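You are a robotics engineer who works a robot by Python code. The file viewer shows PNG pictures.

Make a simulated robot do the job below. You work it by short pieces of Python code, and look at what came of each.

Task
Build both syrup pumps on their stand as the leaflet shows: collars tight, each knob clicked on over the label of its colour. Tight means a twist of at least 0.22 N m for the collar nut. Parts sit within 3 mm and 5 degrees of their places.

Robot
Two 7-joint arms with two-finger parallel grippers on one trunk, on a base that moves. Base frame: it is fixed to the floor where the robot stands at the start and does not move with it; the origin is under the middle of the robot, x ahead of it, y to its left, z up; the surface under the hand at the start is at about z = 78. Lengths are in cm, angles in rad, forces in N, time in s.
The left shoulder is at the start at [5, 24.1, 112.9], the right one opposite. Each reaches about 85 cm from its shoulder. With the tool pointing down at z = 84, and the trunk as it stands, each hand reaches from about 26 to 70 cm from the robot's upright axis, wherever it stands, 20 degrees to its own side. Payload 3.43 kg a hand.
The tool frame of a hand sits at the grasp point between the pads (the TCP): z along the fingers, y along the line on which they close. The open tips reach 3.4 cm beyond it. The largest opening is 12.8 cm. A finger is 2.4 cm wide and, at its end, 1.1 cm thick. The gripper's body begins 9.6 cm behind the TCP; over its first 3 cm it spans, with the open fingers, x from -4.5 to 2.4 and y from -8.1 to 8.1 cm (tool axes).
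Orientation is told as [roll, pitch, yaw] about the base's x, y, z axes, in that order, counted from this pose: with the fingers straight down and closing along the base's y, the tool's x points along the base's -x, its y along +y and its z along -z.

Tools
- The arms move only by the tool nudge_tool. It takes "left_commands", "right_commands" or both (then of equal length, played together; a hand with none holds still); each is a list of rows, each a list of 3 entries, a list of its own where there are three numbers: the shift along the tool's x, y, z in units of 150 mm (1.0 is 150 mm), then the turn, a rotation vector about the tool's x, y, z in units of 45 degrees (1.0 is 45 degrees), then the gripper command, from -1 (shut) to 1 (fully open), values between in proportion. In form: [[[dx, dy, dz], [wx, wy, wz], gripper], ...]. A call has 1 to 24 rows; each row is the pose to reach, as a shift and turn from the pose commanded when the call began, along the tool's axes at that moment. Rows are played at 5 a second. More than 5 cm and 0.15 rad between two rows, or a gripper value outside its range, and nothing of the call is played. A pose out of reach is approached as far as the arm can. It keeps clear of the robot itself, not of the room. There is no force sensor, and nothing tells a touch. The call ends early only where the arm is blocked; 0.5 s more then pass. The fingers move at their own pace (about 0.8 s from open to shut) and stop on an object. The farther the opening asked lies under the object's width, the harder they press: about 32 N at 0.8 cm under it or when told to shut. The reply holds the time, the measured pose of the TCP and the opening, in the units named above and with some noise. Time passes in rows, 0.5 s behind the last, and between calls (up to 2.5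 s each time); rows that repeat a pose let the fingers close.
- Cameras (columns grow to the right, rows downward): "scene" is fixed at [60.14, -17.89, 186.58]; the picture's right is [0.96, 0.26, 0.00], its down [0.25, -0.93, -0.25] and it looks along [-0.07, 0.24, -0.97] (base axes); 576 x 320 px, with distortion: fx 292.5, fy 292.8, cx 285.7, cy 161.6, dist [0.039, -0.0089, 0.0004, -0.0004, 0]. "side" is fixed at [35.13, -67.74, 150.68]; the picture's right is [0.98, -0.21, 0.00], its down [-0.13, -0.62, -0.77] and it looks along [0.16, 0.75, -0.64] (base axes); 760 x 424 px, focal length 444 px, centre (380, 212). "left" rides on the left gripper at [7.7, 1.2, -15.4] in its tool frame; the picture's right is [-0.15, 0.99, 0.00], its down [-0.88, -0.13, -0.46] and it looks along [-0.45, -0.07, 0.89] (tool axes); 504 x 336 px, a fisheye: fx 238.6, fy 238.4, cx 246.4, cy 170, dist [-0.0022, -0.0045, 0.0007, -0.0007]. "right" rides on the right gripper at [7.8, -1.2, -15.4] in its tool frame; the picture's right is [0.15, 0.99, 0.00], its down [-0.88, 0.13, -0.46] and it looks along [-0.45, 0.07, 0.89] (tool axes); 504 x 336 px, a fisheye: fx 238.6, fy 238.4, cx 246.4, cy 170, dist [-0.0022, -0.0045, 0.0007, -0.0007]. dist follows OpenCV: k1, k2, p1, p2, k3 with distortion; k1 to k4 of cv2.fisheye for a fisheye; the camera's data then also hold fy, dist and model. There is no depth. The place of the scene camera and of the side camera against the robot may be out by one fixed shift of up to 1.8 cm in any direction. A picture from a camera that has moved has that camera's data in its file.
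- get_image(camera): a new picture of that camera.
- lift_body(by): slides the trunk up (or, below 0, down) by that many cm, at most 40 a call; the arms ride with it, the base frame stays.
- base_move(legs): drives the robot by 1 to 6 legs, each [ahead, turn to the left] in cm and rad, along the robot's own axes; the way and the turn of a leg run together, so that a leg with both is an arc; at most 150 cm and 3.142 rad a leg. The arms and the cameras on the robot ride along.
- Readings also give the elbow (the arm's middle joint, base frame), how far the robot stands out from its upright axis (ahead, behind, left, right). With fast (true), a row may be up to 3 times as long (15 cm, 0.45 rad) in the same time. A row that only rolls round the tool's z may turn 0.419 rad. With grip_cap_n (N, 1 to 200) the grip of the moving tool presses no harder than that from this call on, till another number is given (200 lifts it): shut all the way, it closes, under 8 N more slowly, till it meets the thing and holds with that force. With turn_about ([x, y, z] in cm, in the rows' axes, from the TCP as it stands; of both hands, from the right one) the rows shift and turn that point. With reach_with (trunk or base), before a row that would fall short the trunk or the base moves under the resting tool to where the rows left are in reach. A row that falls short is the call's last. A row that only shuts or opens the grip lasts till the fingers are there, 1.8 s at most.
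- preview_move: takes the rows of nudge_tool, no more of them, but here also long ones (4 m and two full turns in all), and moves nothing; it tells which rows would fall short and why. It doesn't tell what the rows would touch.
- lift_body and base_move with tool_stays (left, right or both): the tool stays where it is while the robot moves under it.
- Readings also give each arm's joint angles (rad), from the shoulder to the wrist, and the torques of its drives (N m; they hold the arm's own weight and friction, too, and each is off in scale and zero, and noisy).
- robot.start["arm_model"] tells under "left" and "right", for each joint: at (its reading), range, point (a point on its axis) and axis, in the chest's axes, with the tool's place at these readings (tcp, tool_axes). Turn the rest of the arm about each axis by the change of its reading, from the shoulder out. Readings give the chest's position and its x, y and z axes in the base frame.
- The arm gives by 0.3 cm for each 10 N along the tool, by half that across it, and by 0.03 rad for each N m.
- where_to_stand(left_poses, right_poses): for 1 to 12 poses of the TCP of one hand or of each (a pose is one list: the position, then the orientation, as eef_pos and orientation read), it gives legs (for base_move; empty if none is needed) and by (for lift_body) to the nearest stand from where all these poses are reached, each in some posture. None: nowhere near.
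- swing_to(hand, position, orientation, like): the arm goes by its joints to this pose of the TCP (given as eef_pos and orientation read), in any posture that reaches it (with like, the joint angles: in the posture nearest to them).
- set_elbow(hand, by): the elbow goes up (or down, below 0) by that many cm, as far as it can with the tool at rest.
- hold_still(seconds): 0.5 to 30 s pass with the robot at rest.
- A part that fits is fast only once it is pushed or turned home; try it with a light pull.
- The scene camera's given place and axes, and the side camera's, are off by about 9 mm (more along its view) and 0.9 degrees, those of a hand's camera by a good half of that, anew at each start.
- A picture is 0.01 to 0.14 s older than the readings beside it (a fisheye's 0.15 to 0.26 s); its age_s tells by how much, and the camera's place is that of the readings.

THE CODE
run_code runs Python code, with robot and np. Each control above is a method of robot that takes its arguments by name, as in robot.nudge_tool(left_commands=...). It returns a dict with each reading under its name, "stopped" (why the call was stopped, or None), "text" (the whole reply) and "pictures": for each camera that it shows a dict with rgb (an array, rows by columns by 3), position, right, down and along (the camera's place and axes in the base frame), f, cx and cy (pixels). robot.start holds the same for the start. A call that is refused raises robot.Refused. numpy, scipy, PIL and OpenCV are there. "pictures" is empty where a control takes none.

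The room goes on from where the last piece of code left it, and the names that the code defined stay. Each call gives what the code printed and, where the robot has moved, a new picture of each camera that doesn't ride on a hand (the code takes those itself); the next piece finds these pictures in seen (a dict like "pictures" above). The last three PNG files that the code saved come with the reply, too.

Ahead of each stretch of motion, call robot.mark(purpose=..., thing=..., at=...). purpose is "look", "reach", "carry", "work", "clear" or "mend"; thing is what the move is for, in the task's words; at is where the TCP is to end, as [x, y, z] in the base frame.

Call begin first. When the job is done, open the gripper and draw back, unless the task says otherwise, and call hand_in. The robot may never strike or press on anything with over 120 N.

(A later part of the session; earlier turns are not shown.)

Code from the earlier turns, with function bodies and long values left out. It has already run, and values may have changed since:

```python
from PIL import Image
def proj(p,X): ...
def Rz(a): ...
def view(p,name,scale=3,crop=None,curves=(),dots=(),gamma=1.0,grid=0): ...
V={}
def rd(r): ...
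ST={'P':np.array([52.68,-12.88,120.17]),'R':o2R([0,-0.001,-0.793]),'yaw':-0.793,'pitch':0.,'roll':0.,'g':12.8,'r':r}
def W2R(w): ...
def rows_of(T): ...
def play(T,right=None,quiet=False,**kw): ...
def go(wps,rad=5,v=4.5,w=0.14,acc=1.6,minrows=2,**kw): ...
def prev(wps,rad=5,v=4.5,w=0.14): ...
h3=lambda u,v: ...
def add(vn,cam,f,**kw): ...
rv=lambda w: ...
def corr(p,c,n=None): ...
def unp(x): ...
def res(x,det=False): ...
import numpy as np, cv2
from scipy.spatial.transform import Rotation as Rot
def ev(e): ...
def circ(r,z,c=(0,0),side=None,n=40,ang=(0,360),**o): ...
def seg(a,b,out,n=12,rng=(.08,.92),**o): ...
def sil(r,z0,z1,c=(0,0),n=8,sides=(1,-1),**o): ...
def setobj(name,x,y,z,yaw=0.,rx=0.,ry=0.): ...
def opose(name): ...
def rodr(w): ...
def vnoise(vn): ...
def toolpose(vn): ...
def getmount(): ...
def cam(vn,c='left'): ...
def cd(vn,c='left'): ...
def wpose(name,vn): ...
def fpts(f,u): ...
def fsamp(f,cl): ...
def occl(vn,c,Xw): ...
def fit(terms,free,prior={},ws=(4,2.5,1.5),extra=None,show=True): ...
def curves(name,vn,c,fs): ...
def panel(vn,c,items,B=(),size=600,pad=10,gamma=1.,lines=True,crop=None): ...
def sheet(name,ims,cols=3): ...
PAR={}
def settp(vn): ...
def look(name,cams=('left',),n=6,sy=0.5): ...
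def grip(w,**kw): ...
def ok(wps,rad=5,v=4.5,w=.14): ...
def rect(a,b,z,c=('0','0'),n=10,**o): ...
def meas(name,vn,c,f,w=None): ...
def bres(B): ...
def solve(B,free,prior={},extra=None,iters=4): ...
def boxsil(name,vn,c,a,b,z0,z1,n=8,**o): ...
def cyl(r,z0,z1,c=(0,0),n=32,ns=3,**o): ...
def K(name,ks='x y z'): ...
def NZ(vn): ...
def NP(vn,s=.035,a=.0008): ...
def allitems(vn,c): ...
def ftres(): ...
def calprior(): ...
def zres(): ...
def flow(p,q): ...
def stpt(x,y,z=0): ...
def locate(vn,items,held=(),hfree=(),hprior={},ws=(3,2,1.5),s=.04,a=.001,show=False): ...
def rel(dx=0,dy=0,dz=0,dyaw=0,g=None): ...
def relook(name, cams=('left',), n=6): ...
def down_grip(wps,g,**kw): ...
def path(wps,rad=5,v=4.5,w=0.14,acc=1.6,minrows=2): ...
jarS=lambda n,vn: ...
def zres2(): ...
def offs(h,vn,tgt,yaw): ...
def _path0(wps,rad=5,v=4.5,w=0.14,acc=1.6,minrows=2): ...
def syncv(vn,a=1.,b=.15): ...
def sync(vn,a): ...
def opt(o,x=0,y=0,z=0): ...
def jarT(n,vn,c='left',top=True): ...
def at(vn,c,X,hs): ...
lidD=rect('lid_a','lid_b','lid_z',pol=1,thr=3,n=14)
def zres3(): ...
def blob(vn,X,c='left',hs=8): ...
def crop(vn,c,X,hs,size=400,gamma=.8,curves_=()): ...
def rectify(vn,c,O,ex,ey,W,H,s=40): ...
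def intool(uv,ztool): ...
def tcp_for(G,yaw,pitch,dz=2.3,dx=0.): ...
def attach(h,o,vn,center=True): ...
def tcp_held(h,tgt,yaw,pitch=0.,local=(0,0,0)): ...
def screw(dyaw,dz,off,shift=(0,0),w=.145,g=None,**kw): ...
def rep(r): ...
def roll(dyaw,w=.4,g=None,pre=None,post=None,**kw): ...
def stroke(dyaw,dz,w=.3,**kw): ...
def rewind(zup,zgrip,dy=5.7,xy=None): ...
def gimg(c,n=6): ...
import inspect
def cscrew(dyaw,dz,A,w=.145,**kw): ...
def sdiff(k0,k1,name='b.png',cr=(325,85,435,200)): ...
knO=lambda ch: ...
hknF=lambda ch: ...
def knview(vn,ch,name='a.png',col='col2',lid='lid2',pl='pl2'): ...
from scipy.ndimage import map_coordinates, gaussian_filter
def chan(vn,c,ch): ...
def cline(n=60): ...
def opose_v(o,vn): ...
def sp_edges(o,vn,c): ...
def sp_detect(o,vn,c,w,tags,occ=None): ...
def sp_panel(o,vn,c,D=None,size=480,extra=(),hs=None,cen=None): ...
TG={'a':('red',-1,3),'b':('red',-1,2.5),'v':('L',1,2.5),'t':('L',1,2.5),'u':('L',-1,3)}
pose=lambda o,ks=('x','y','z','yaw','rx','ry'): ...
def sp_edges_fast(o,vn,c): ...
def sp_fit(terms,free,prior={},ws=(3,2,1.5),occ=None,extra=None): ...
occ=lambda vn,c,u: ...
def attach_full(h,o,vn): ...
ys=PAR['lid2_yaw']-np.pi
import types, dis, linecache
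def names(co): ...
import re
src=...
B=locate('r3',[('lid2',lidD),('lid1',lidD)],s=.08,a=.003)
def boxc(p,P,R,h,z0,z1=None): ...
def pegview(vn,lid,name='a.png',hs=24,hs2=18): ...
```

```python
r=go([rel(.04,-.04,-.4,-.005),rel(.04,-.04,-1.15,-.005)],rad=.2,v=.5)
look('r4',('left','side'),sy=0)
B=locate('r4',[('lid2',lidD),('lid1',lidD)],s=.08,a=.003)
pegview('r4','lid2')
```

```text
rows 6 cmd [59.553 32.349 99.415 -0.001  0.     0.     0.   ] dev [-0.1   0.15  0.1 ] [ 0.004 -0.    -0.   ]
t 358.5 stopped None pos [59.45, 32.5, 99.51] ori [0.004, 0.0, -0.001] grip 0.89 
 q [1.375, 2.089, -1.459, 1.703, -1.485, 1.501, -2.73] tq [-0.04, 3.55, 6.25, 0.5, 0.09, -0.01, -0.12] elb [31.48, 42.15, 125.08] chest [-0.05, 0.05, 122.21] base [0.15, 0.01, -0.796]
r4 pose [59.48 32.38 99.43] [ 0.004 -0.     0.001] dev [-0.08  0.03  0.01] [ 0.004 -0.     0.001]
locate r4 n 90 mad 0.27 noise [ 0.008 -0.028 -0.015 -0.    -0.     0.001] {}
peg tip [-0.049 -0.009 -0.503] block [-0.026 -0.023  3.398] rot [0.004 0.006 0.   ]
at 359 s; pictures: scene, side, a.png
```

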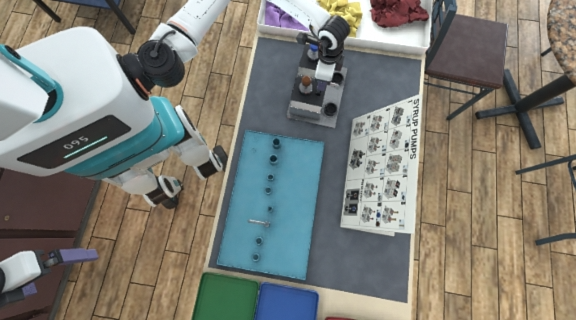

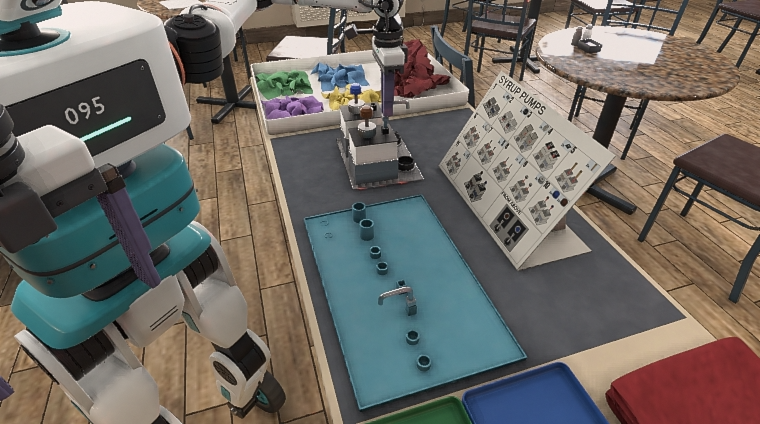

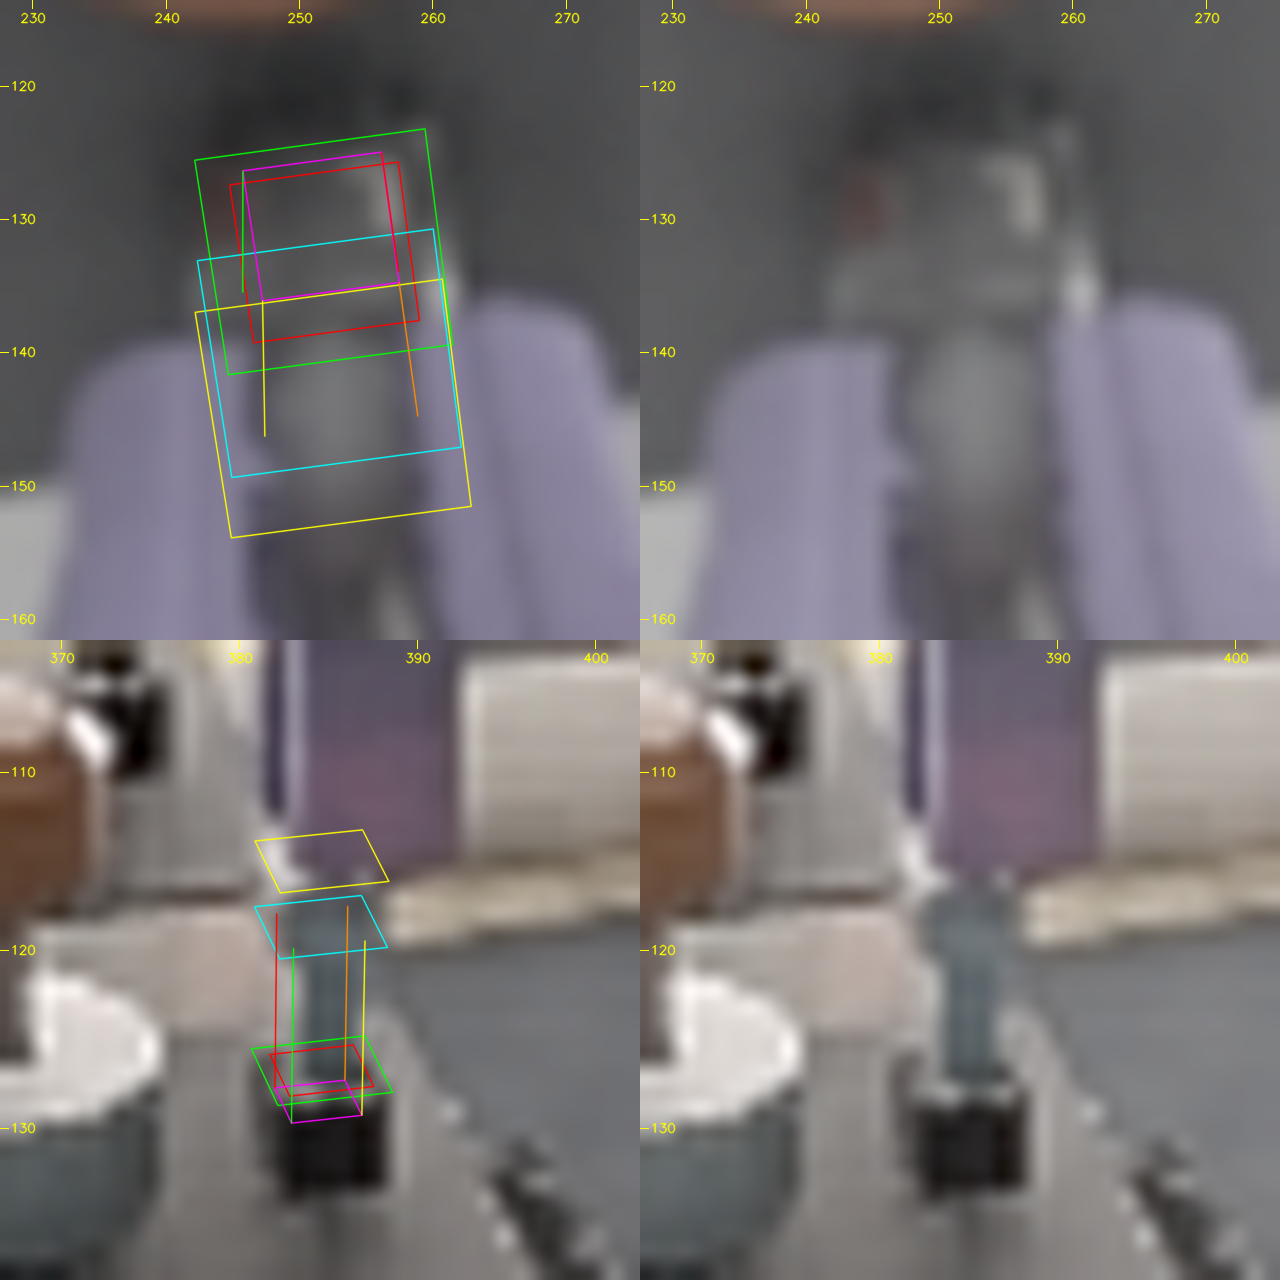

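```python
r=go([rel(0,0,-2.2),rel(0,0,-2.95)],rad=.1,v=.8)
look('r5',('left','side'),sy=0)
B=locate('r5',[('lid2',lidD),('lid1',lidD)],s=.08,a=.003)
pegview('r5','lid2')
```

```text
rows 7 cmd [59.553 32.349 96.465 -0.001  0.     0.     0.   ] dev [-0.05 -0.03  0.81] [ 0.002 -0.001  0.002]
t 360.2 stopped None pos [59.5, 32.32, 97.27] ori [0.002, -0.001, 0.001] grip 0.89 
 q [1.365, 2.075, -1.527, 1.689, -1.489, 1.424, -2.735] tq [-2.31, 1.64, 1.56, 1.64, -0.03, -0.71, -0.05] elb [31.6, 42.4, 125.2] chest [-0.2, -0.06, 122.22] base [0.15, 0.01, -0.796]
r5 pose [59.62 32.38 97.24] [ 0.003 -0.001  0.002] dev [0.06 0.03 0.78] [ 0.003 -0.001  0.003]
locate r5 n 88 mad 0.33 noise [-0.085  0.003  0.005 -0.001 -0.001 -0.001] {}
peg tip [ 0.01   0.013 -2.668] block [0.026 0.004 1.234] rot [0.002 0.004 0.001]
at 360 s; pictures: scene, side, a.png
```

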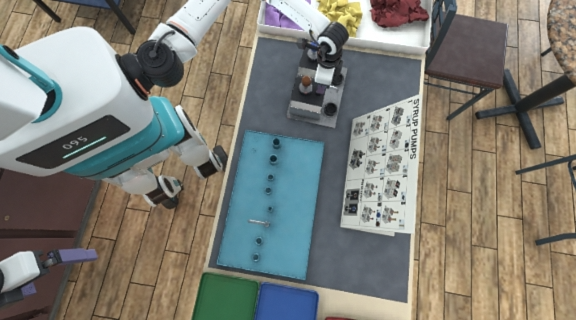

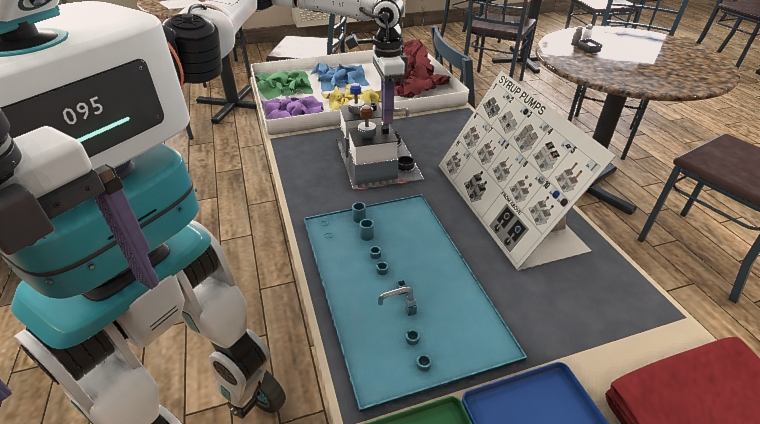

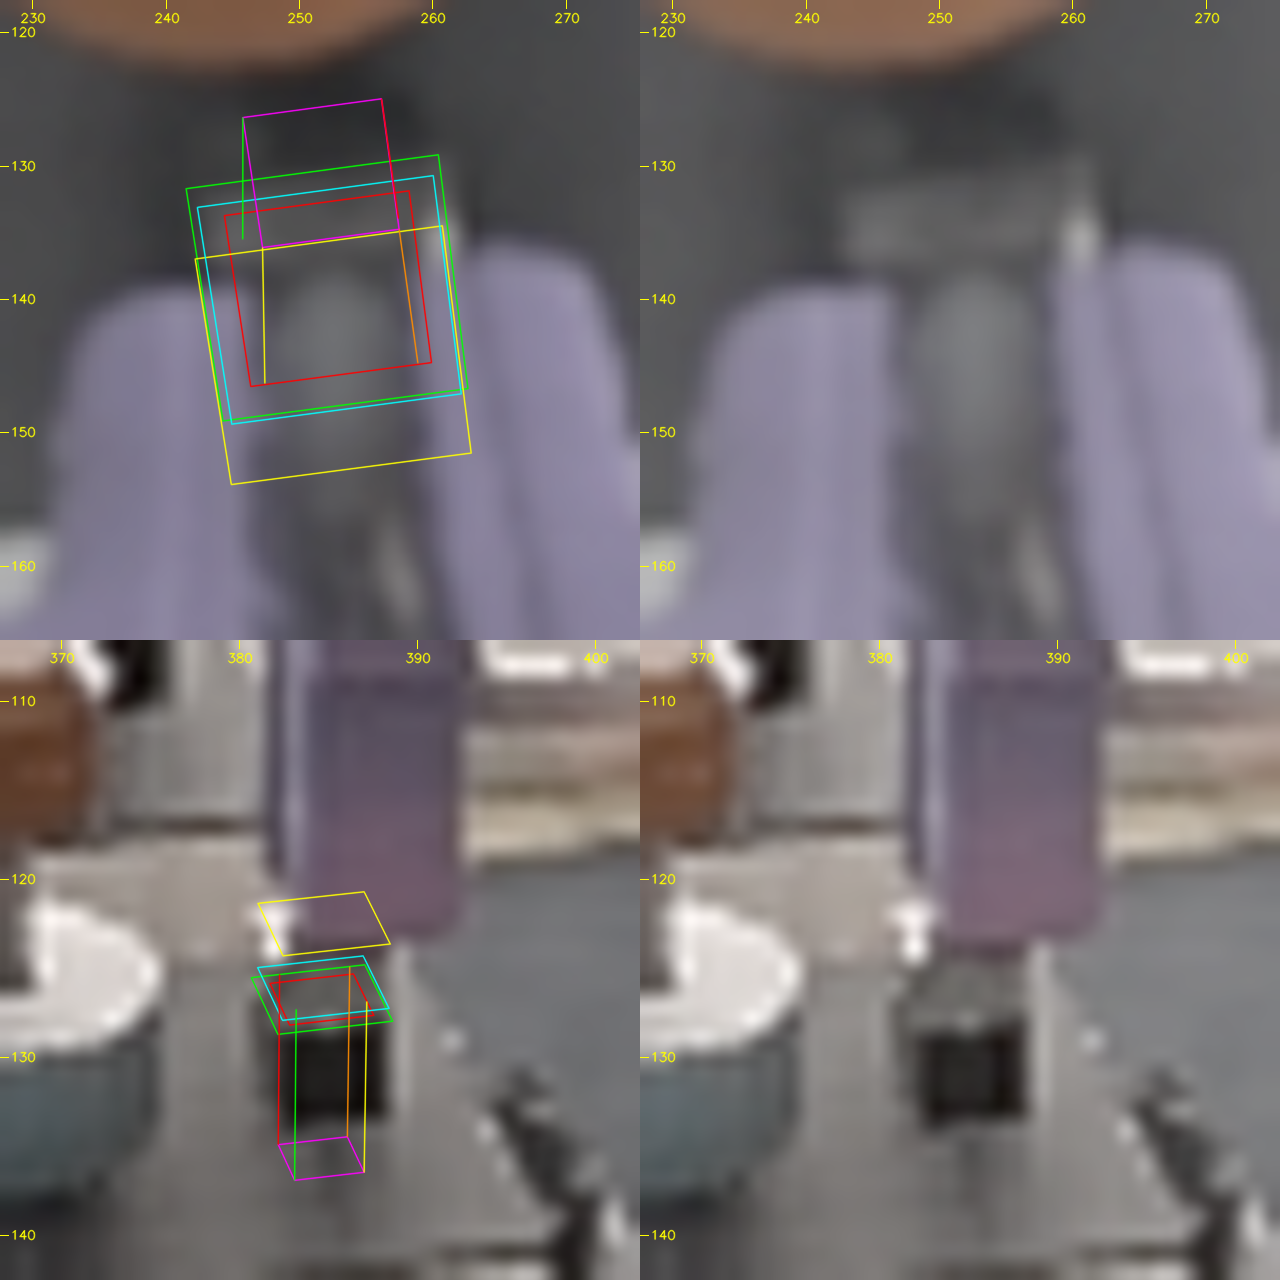

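```python
robot.mark(purpose='clear',thing='spout of the near pump',at=[59.55,32.35,97.15])
r=play([[59.55,32.36,97.15,ST['yaw'],0,0,0],[59.55,32.36,97.15,ST['yaw'],0,3.2,0]])
look('r6',('left','side'),sy=0)
B=locate('r6',[('lid2',lidD),('lid1',lidD)],s=.08,a=.003)
P,R=wpose('hsp','r5'); setobj('sp2',*P,ys)
sheet('a.png',[sp_panel('sp2','r6','left',size=700),sp_panel('sp2','r6','side',size=700),sp_panel('sp2','r5','left',size=700),sp_panel('sp2','r5','side',size=700)],2)
```

```text
rows 2 cmd [59.55  32.36  97.15  -0.001  0.     3.2    0.   ] dev [0.04 0.03 0.07] [0.002 0.    0.002]
t 361.1 stopped None pos [59.59, 32.39, 97.22] ori [0.002, 0.0, 0.001] grip 3.17 
 q [1.361, 2.079, -1.524, 1.698, -1.489, 1.424, -2.731] tq [-0.24, 3.86, 6.58, 0.76, -0.05, 0.02, -0.07] elb [31.58, 42.32, 124.95] chest [-0.05, 0.03, 122.13] base [0.15, 0.01, -0.796]
r6 pose [59.58 32.37 97.17] [ 0.003 -0.     0.001] dev [0.03 0.01 0.02] [ 0.003 -0.     0.002]
locate r6 n 90 mad 0.37 noise [-0.026  0.003 -0.058  0.    -0.001  0.   ] {}
at 361 s; pictures: scene, side, a.png
```

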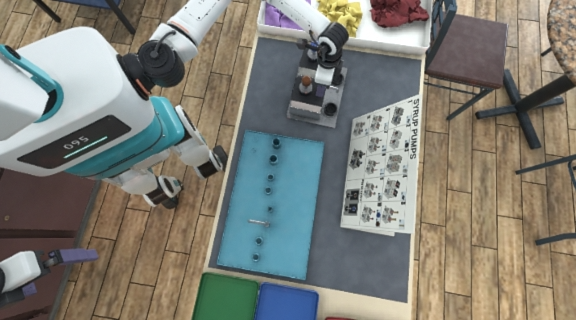

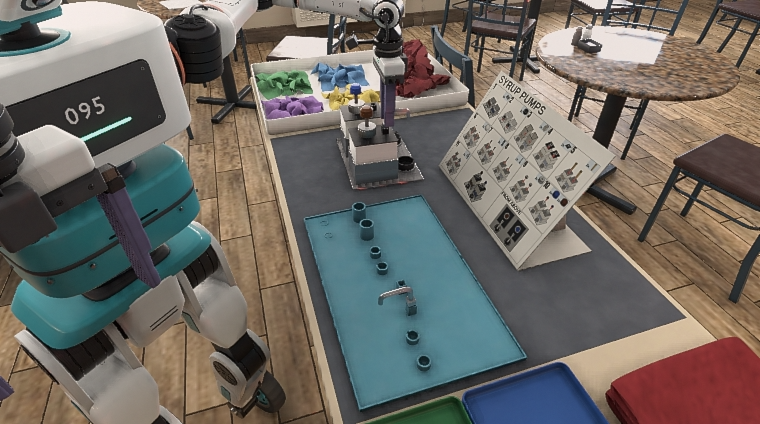

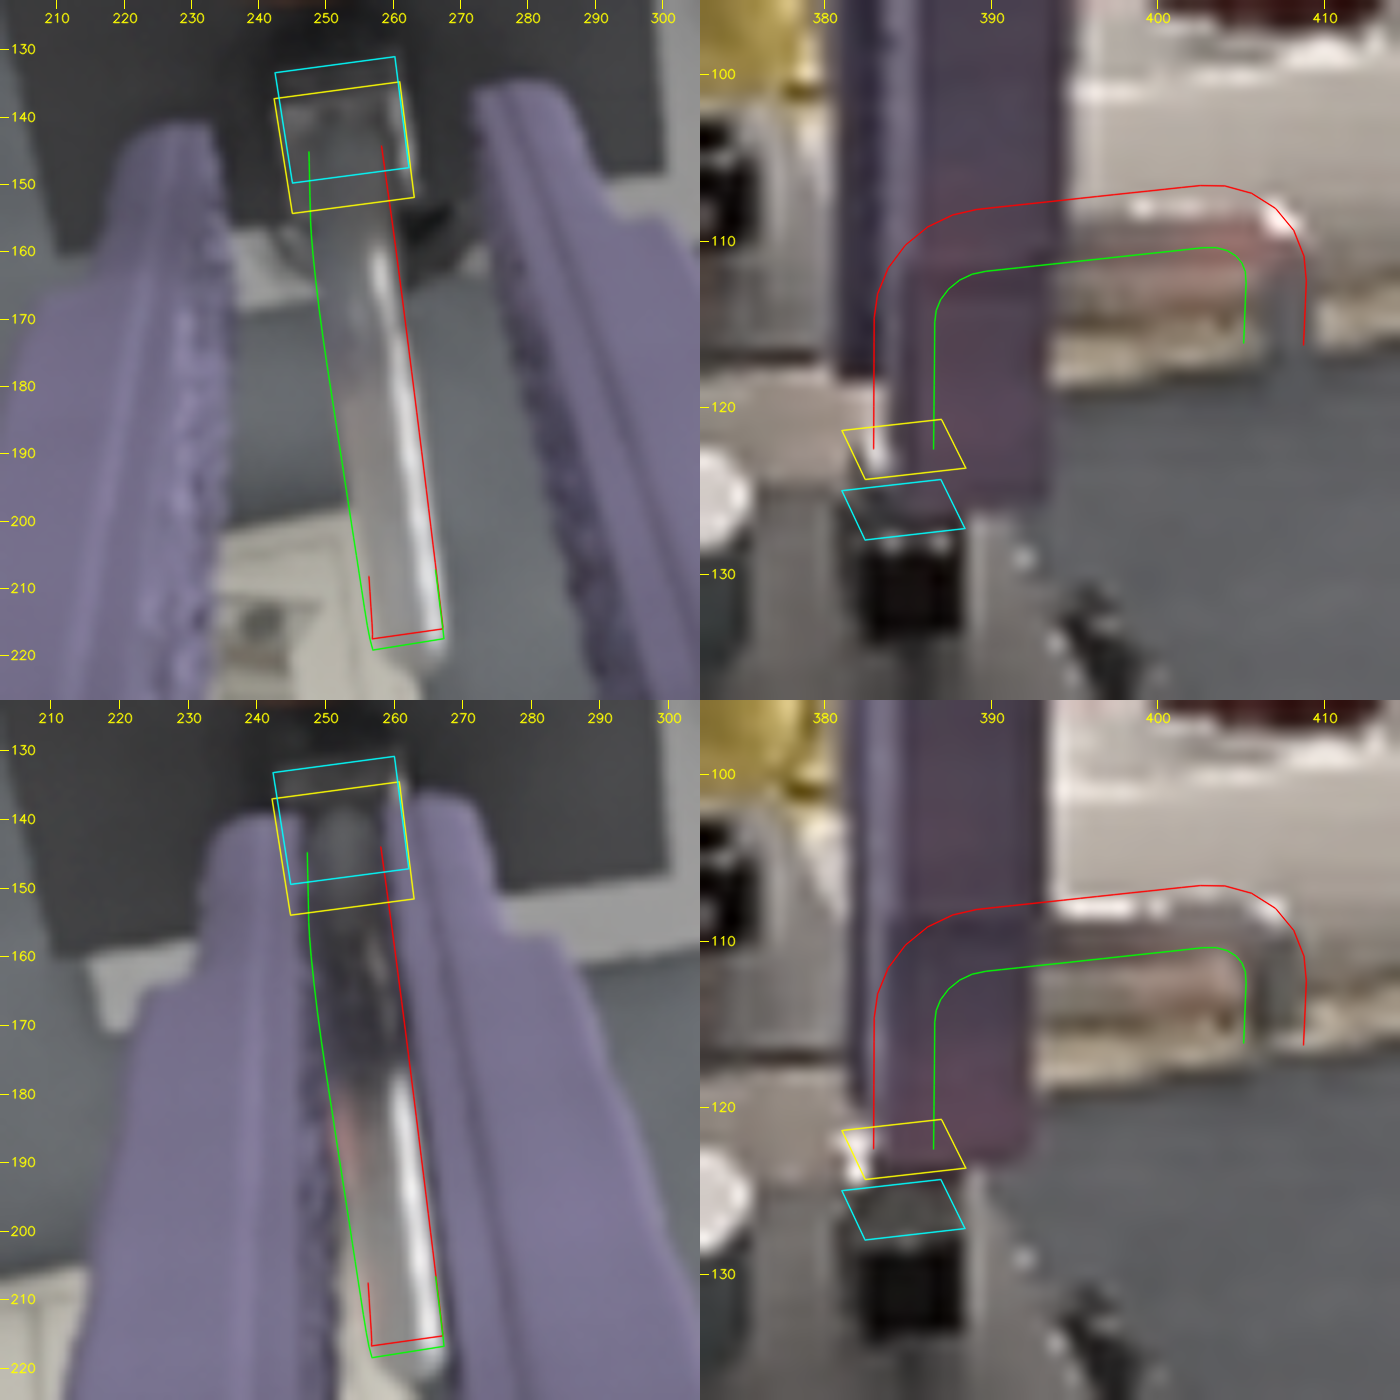

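```python
ywB=PAR['spB_yaw']+np.pi; ptB=-.069
G=opt('spB',.5,0,3.85); Hh=opt('spB',.5,0,4.8); U=opt('spB',.5,0,9.5); c=ST['P']; print(G,ywB)
wp=[[c[0],c[1],101.3,0,0,3.2],[59.2,29,103,0,0],[U[0]+1,U[1]+6,96,ywB-.02,-.06],[U[0],U[1],U[2],ywB,ptB],[Hh[0],Hh[1],Hh[2],ywB,ptB]]
if ok(wp,2.5):
    print(path(wp,2.5).round(2))
    robot.mark(purpose='reach',thing='spout for the far pump',at=list(G))
    r=go(wp,2.5)
    look('t1',('left','side','scene'))
    view(V['t1']['left'],'c.png',scale=2.5,gamma=.8)
    occ=lambda vn,c,u:False
    D=sp_fit([('spB','t1','left',TG)],NZ('t1')[:3],{k:(0,.05) for k in NZ('t1')[:3]},ws=(3,2,1.5)); print(vnoise('t1'))
    sheet('a.png',[sp_panel('spB','t1','left',D,size=700),sp_panel('sp2','t1','side',size=700)],2)
```

```text
[ 52.041 -16.285  86.2  ] 0.09309075054713167
17 rows: every row is in reach
[[ 59.55  32.36  98.79  -0.     0.     3.2    0.  ]
 [ 59.43  31.25 101.77  -0.     0.     3.2    0.  ]
 [ 58.9   27.21 102.66   0.    -0.     3.2    0.  ]
 [ 58.21  23.05 101.94   0.01  -0.01   3.2    0.  ]
 [ 57.52  18.9  101.2    0.02  -0.02   3.2    0.  ]
 [ 56.83  14.74 100.46   0.03  -0.02   3.2    0.  ]
 [ 56.13  10.59  99.72   0.03  -0.03   3.2    0.  ]
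 [ 55.44   6.43  98.98   0.04  -0.03   3.2    0.  ]
 [ 54.75   2.28  98.24   0.05  -0.04   3.2    0.  ]
 [ 54.06  -1.88  97.51   0.06  -0.05   3.2    0.  ]
 [ 53.37  -6.03  96.77   0.07  -0.05   3.2    0.  ]
 [ 52.68 -10.13  95.8    0.07  -0.06   3.2    0.  ]
 [ 52.08 -13.75  93.63   0.08  -0.07   3.2    0.  ]
 [ 51.76 -16.15  90.71   0.09  -0.07   3.2    0.  ]
 [ 51.88 -16.31  88.47   0.09  -0.07   3.2    0.  ]
 [ 51.96 -16.3   87.43   0.09  -0.07   3.2    0.  ]
 [ 51.97 -16.29  87.15   0.09  -0.07   3.2    0.  ]]
rows 17 cmd [ 51.975 -16.293  87.147   0.093  -0.069   3.2     0.   ] dev [-0.06 -0.03 -0.1 ] [ 0.002 -0.001 -0.001]
t 364.8 stopped None pos [51.91, -16.32, 87.05] ori [0.002, -0.07, 0.092] grip 3.17 
 q [1.22, 0.829, -1.442, 1.693, -1.89, 1.484, -1.388] tq [13.02, 2.73, 6.56, 2.66, -0.16, -0.05, -0.01] elb [50.94, 13.27, 114.25] chest [-0.06, -0.01, 121.59] base [0.15, 0.01, -0.796]
t1 pose [ 51.95 -16.35  87.05] [ 0.002 -0.07   0.092] dev [-0.03 -0.06 -0.1 ] [ 0.002 -0.001 -0.001]
n 78 mad 0.43 
[-0.01  -0.079 -0.019  0.     0.     0.   ]
at 365 s; pictures: scene, side, c.png, a.png
```

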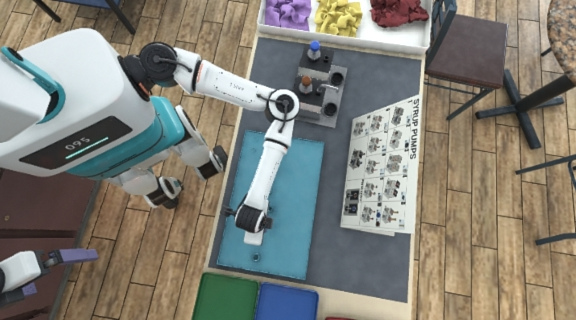

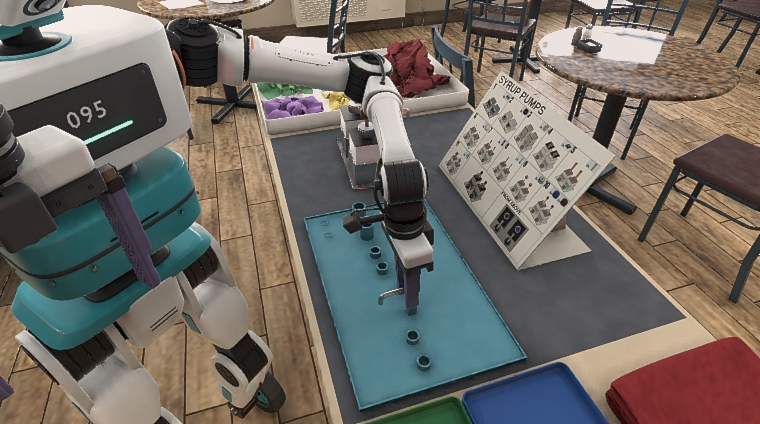

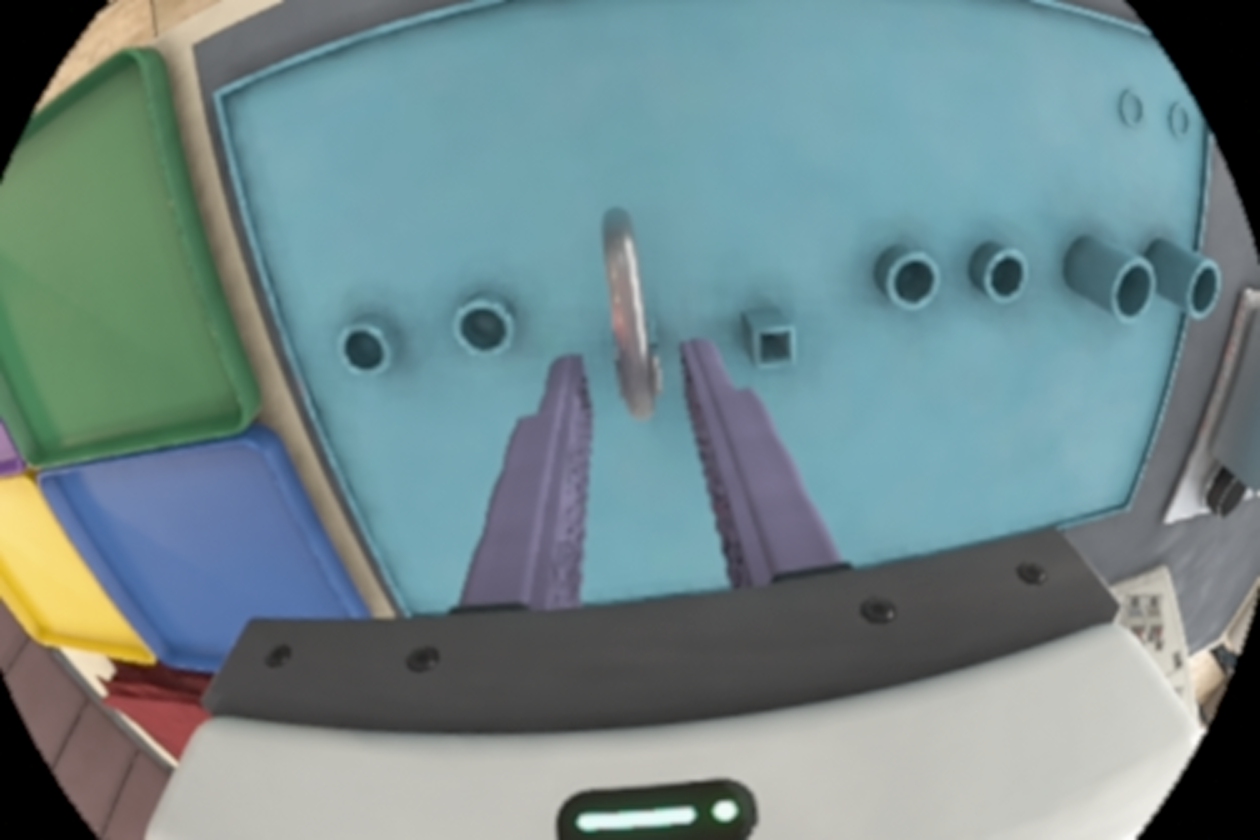

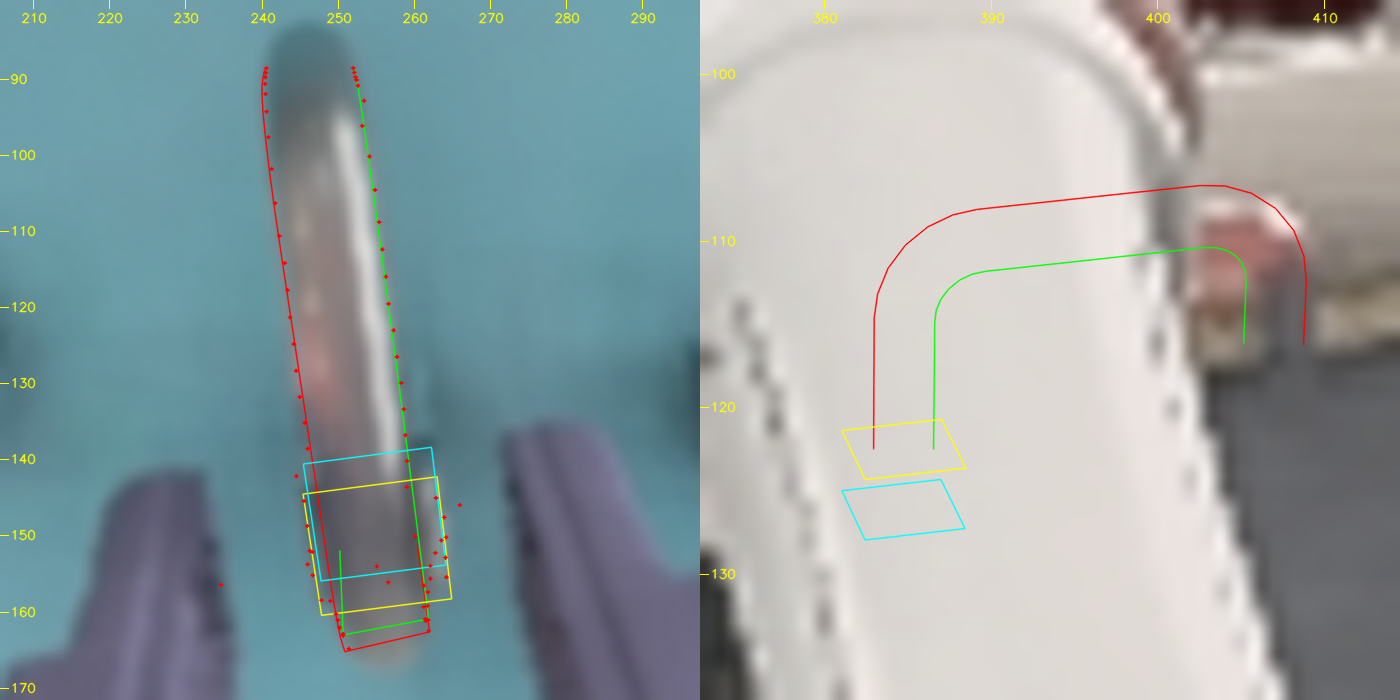

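```python
G=opt('spB',.5,0,3.85)+(ST['P']-toolpose('t1')[0])*.7; print(G)
r=down_grip([[G[0],G[1],G[2],ywB,ptB,3.2]],0,v=.8,grip_cap_n=200)
look('t2',('left','side'))
hspA={k:PAR[k] for k in pose('hsp')}
for k,v in zip(NZ('t2')[:3],vnoise('t1')[:3]): PAR[k]=v*.5
attach_full('hsp','spB','t2')
def ends(o,vn,c='left'):
    """model and picture positions of the two ends of the spout's outline along its length"""
    p=cd(vn,c); P,R=opose_v(o,vn); C=cline()@R.T+P
    C=np.vstack([np.linspace(C[i],C[i+1],4) for i in range(len(C)-1)])
    d=proj(p,P+R@[5,0,3.4])[0]-proj(p,P+R@[1,0,3.4])[0]; d/=np.linalg.norm(d); out=[]
    for sg in(1,-1):
        v=C-p['position']; v/=np.linalg.norm(v,axis=1)[:,None]; m=np.cross(v,R[:,1]); m/=np.linalg.norm(m,axis=1)[:,None]; m*=np.sign(m@R[:,0])[:,None]*sg
        uv=proj(p,C+PAR['sp_r']*m); u=uv[(uv@d*sg).argmax()]; s=np.arange(-3,3.01,.1)
        im=gaussian_filter(V[vn][c]['rgb'].astype(float),(.5,.5,0)); q=u+s[:,None]*d*sg
        g=np.linalg.norm([np.gradient(map_coordinates(im[...,k],[q[:,1],q[:,0]],order=3),.1) for k in range(3)],axis=0)
        out.append((u.round(1),round(s[g.argmax()]*sg,2),round(g.max(),1)))
    print(o,vn,'(tip end, bend end): offset in px toward the tip',out)
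ends('spA','r1'); ends('spB','t1'); ends('hsp','t2')
sheet('a.png',[sp_panel('hsp','t2','left',size=700),sp_panel('hsp','t2','side',size=700)],2)
```

```text
[ 52.058 -16.208  86.246]
rows 5 cmd [ 52.058 -16.208  86.246   0.093  -0.069   0.      0.   ] dev [ 0.11 -0.09  0.08] [-0.001 -0.002 -0.   ]
t 366.5 stopped None pos [52.17, -16.3, 86.33] ori [-0.001, -0.071, 0.093] grip 0.89 
 q [1.208, 0.827, -1.447, 1.681, -1.901, 1.466, -1.393] tq [13.14, 2.6, 6.44, 2.62, -0.05, 0.05, -0.04] elb [50.49, 13.26, 113.73] chest [-0.06, -0.01, 121.59] base [0.15, 0.01, -0.796]
t2 pose [ 52.15 -16.31  86.33] [-0.001 -0.071  0.093] dev [ 0.09 -0.1   0.08] [-0.    -0.002  0.   ]
{'hsp_x': 0.389, 'hsp_y': 0.085, 'hsp_z': -3.961, 'hsp_yaw': 3.141, 'hsp_rx': 0.003, 'hsp_ry': 0.001}
spA r1 (tip end, bend end): offset in px toward the tip [(array([262.1, 214.4]), np.float64(-0.4), np.float64(22.5)), (array([251.5, 133.9]), np.float64(-3.0), np.float64(13.7))]
spB t1 (tip end, bend end): offset in px toward the tip [(array([245.4,  82.9]), np.float64(0.5), np.float64(26.1)), (array([256.9, 168.8]), np.float64(2.2), np.float64(12.6))]
hsp t2 (tip end, bend end): offset in px toward the tip [(array([244.4,  81.9]), np.float64(-1.6), np.float64(22.5)), (array([256.3, 171.2]), np.float64(-0.9), np.float64(19.2))]
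at 367 s; pictures: scene, side, a.png
```

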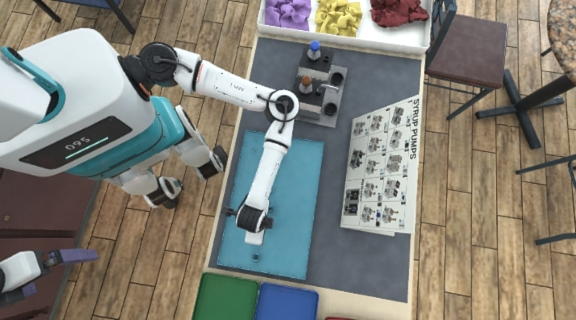

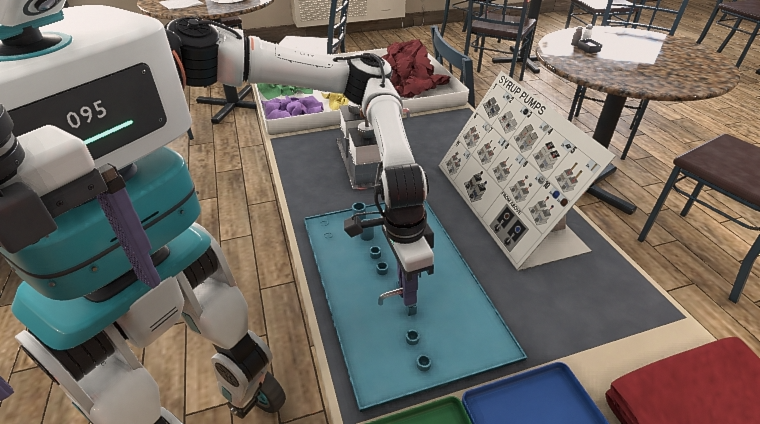

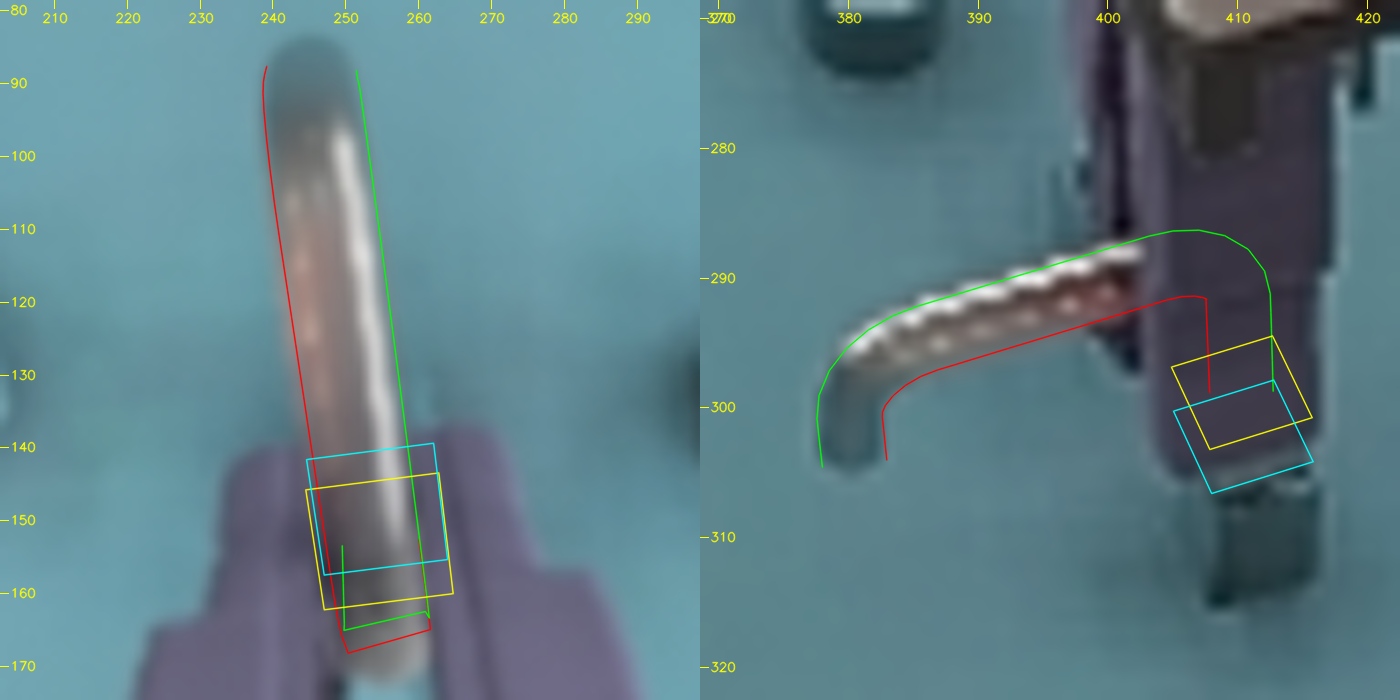

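```python
PAR['hsp_x']+=.09; PAR['hsp_y']=.03; PAR['hsp_rx']=0.; ends('hsp','t2')
im0=sp_panel('hsp','t2','left',size=700)
y1_=PAR['lid1_yaw']; s1=opt('lid1','so_x',0,'so_z')
H=tcp_held('hsp',s1+[0,0,1.05+3.65],y1_); c=ST['P']; up=-ST['R'][:,2]; print(H,up)
wp=[list(c+up*2.2)+[ywB,ptB],list(c+up*4.6)+[ywB,ptB],[52.2,-13,95,.3,-.06],[58,22,106.8,2.05,-.015],[59.3,36,107,2.75,0],[H[0],H[1]-1.6,103.6,y1_-.08,0],[H[0],H[1],H[2],y1_,0]]
if ok(wp,1.5):
    print(path(wp,1.5).round(2))
    robot.mark(purpose='carry',thing='spout for the far pump',at=[H[0],H[1],H[2]-3.5])
    r=go(wp,1.5)
    look('t3',('left','side'),n=10,sy=0)
    B=locate('t3',[('lid2',lidD),('lid1',lidD)],s=.08,a=.003)
    ends('hsp','t3')
    pegview('t3','lid1')
    Image.fromarray(panel('t3','left',[('lid2',lidD),('lid1',lidD)],B,size=1000,pad=10)).save('b.png')
    sheet('c.png',[im0,sp_panel('hsp','t3','left',size=700),sp_panel('hsp','t3','side',size=700)],3)
```

```text
hsp t2 (tip end, bend end): offset in px toward the tip [(array([243.9,  83.1]), np.float64(-0.4), np.float64(22.8)), (array([255.8, 172.3]), np.float64(0.2), np.float64(22.2))]
[ 59.201  46.071 100.769] [-0.069 -0.006  0.998]
26 rows: every row is in reach
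[[ 51.99 -16.27  88.01   0.09  -0.07   0.     0.  ]
 [ 51.85 -15.82  91.37   0.12  -0.07   0.     0.  ]
 [ 52.13 -13.59  94.22   0.26  -0.06   0.     0.  ]
 [ 52.54 -10.97  95.69   0.4   -0.06   0.     0.  ]
 [ 53.    -8.18  96.63   0.54  -0.05   0.     0.  ]
 [ 53.46  -5.39  97.57   0.68  -0.05   0.     0.  ]
 [ 53.92  -2.6   98.51   0.82  -0.05   0.     0.  ]
 [ 54.39   0.19  99.45   0.96  -0.04   0.     0.  ]
 [ 54.85   2.98 100.39   1.1   -0.04   0.     0.  ]
 [ 55.31   5.77 101.33   1.24  -0.04   0.     0.  ]
 [ 55.77   8.56 102.27   1.38  -0.03   0.     0.  ]
 [ 56.23  11.35 103.21   1.52  -0.03   0.     0.  ]
 [ 56.7   14.13 104.15   1.66  -0.03   0.     0.  ]
 [ 57.16  16.92 105.09   1.8   -0.02   0.     0.  ]
 [ 57.62  19.71 106.03   1.94  -0.02   0.     0.  ]
 [ 58.03  22.5  106.76   2.08  -0.01   0.     0.  ]
 [ 58.31  25.29 106.85   2.21  -0.01   0.     0.  ]
 [ 58.56  28.08 106.89   2.35  -0.01   0.     0.  ]
 [ 58.82  30.87 106.93   2.49  -0.01   0.     0.  ]
 [ 59.08  33.66 106.97   2.63  -0.     0.     0.  ]
 [ 59.28  36.65 106.69   2.77  -0.     0.     0.  ]
 [ 59.25  40.43 105.22   2.91   0.     0.     0.  ]
 [ 59.21  43.87 103.74   3.04   0.     0.     0.  ]
 [ 59.2   45.39 101.98   3.11   0.     0.     0.  ]
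 [ 59.2   45.93 101.02   3.13   0.     0.     0.  ]
 [ 59.2   46.07 100.77   3.14   0.     0.     0.  ]]
rows 13 cmd [ 56.697  14.134 104.148   1.657  -0.025   0.      0.   ] dev [-0.04  0.33 -0.11] [-0.003  0.001 -0.003]
t 369.6 stopped None pos [56.66, 14.46, 104.04] ori [0.001, -0.022, 1.654] grip 0.89 
 q [1.325, 1.785, -1.164, 1.993, -1.466, 1.721, -0.468] tq [3.71, 3.3, 6.69, 0.72, -0.13, 0.12, -0.03] elb [39.44, 37.9, 123.6] chest [-0.05, -0.01, 121.59] base [0.15, 0.01, -0.796]
rows 13 cmd [ 59.201  46.071 100.769   3.14    0.      0.      0.   ] dev [0.13 0.14 0.12] [-0.     0.003  0.004]
t 372.7 stopped None pos [59.33, 46.21, 100.89] ori [0.0, -0.003, -3.139] grip 0.89 
 q [1.429, 2.15, -1.48, 1.312, -1.489, 1.566, -0.038] tq [-3.04, 2.71, 6.35, 0.54, 0.04, -0.08, -0.02] elb [29.21, 43.17, 124.38] chest [-0.04, 0.02, 122.02] base [0.15, 0.01, -0.796]
t3 pose [ 59.25  46.23 100.77] [ 0.001 -0.003 -3.139] dev [ 0.04  0.16 -0.  ] [-0.001  0.003  0.004]
locate t3 n 74 mad 0.30 noise [-0.069  0.037 -0.041  0.002 -0.005 -0.007] {}
hsp t3 (tip end, bend end): offset in px toward the tip [(array([243.9,  83.1]), np.float64(0.0), np.float64(40.1)), (array([255.8, 172.3]), np.float64(-0.0), np.float64(20.6))]
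peg tip [0.003 0.203 0.753] block [-0.013  0.2    4.655] rot [ 0.001 -0.004 -0.003]
at 373 s; pictures: scene, side, a.png, b.png
```

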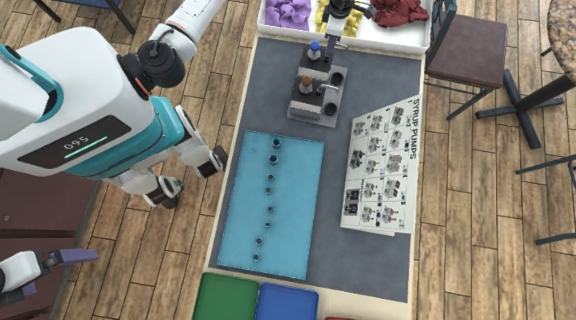

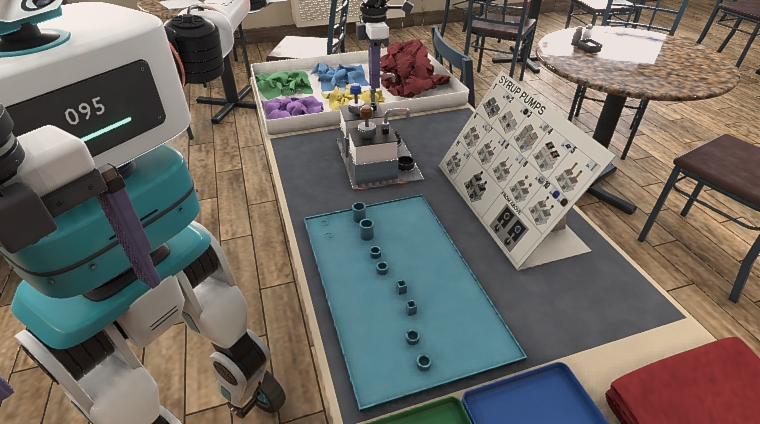

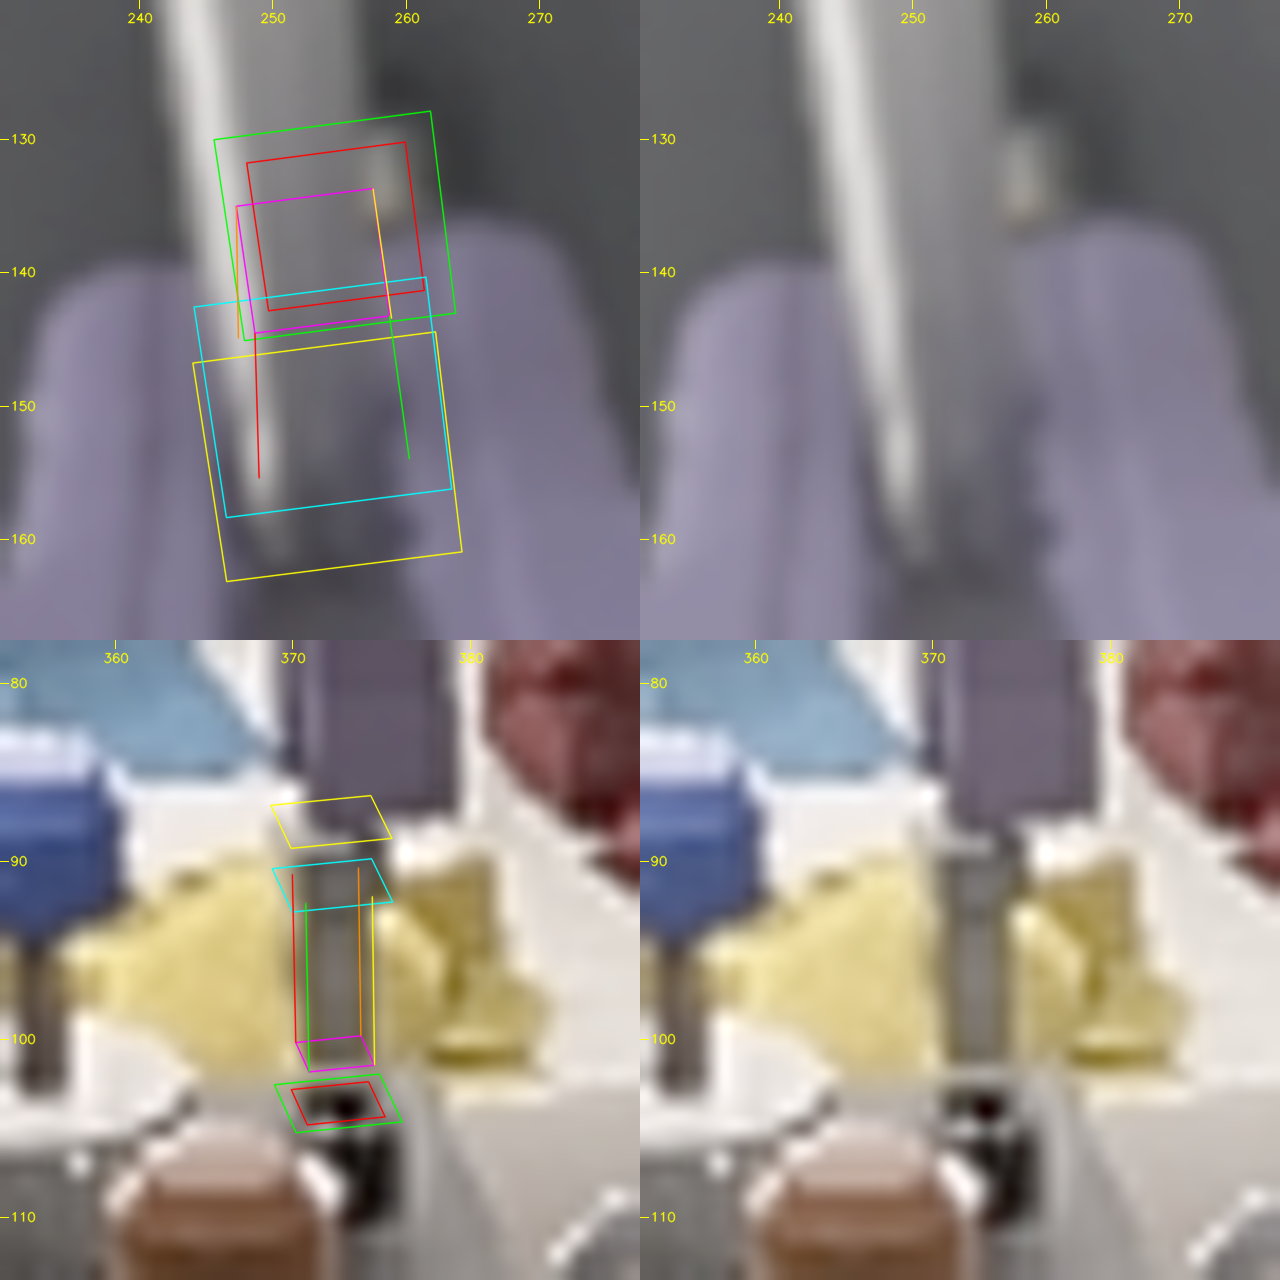

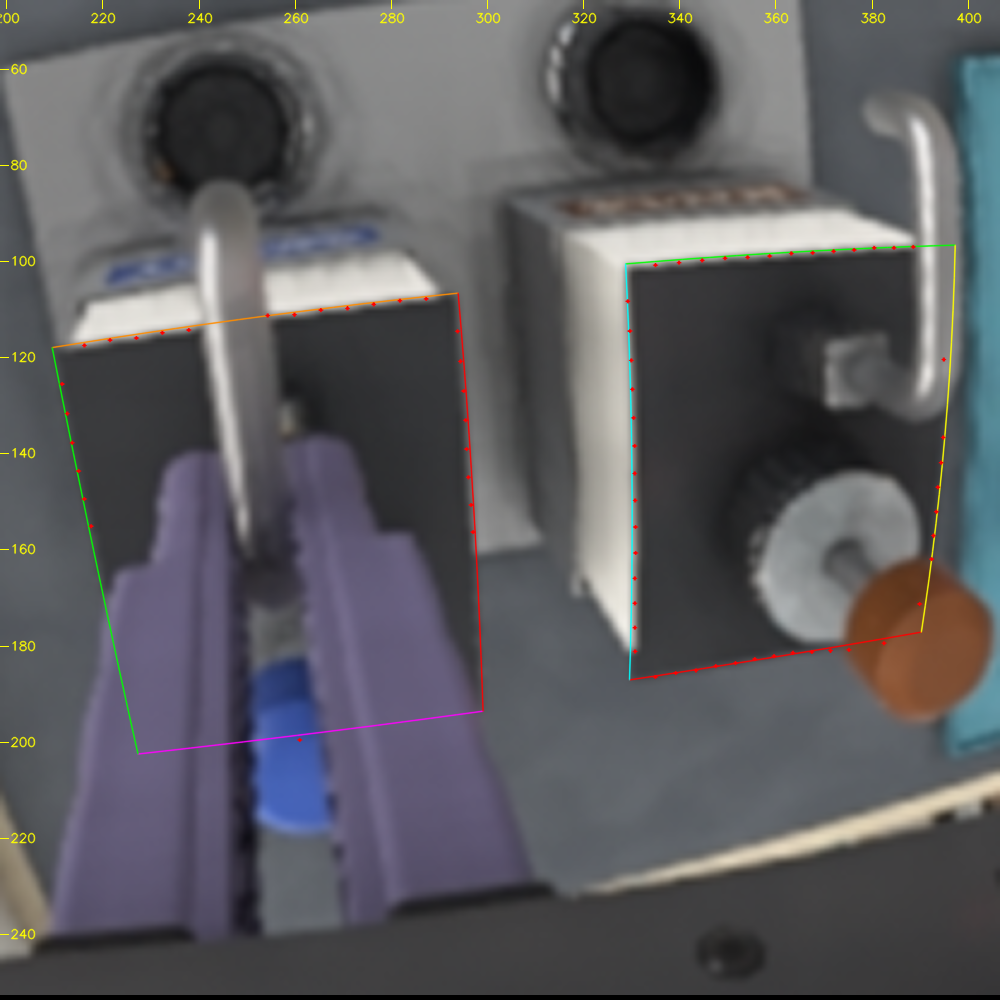

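```python
r=go([rel(0,-.21,-.35),rel(0,-.21,-1.2)],rad=.15,v=.45)
look('t4',('left','side'),sy=0)
B=locate('t4',[('lid2',lidD),('lid1',lidD)],s=.08,a=.003)
ends('hsp','t4')
pegview('t4','lid1')
```

```text
rows 6 cmd [59.201 45.861 99.569  3.14   0.     0.     0.   ] dev [-0.1   0.18 -0.01] [-0.     0.003  0.006]
t 373.9 stopped None pos [59.1, 46.04, 99.56] ori [0.0, -0.003, -3.137] grip 0.89 
 q [1.438, 2.152, -1.52, 1.328, -1.484, 1.531, -0.028] tq [-2.34, 2.19, 6.63, 0.3, -0.04, 0.09, -0.12] elb [29.24, 42.77, 124.28] chest [-0.04, 0.02, 122.02] base [0.15, 0.01, -0.796]
t4 pose [59.19 45.95 99.48] [ 0.002 -0.002 -3.139] dev [-0.01  0.08 -0.09] [-0.002  0.002  0.005]
locate t4 n 75 mad 0.27 noise [-0.082  0.026  0.05   0.004 -0.004 -0.   ] {}
hsp t4 (tip end, bend end): offset in px toward the tip [(array([243.9,  83.1]), np.float64(-0.1), np.float64(38.9)), (array([255.8, 172.3]), np.float64(0.3), np.float64(11.6))]
peg tip [-0.077 -0.088 -0.44 ] block [-0.088 -0.095  3.461] rot [ 0.002 -0.003  0.004]
at 374 s; pictures: scene, side, a.png
```

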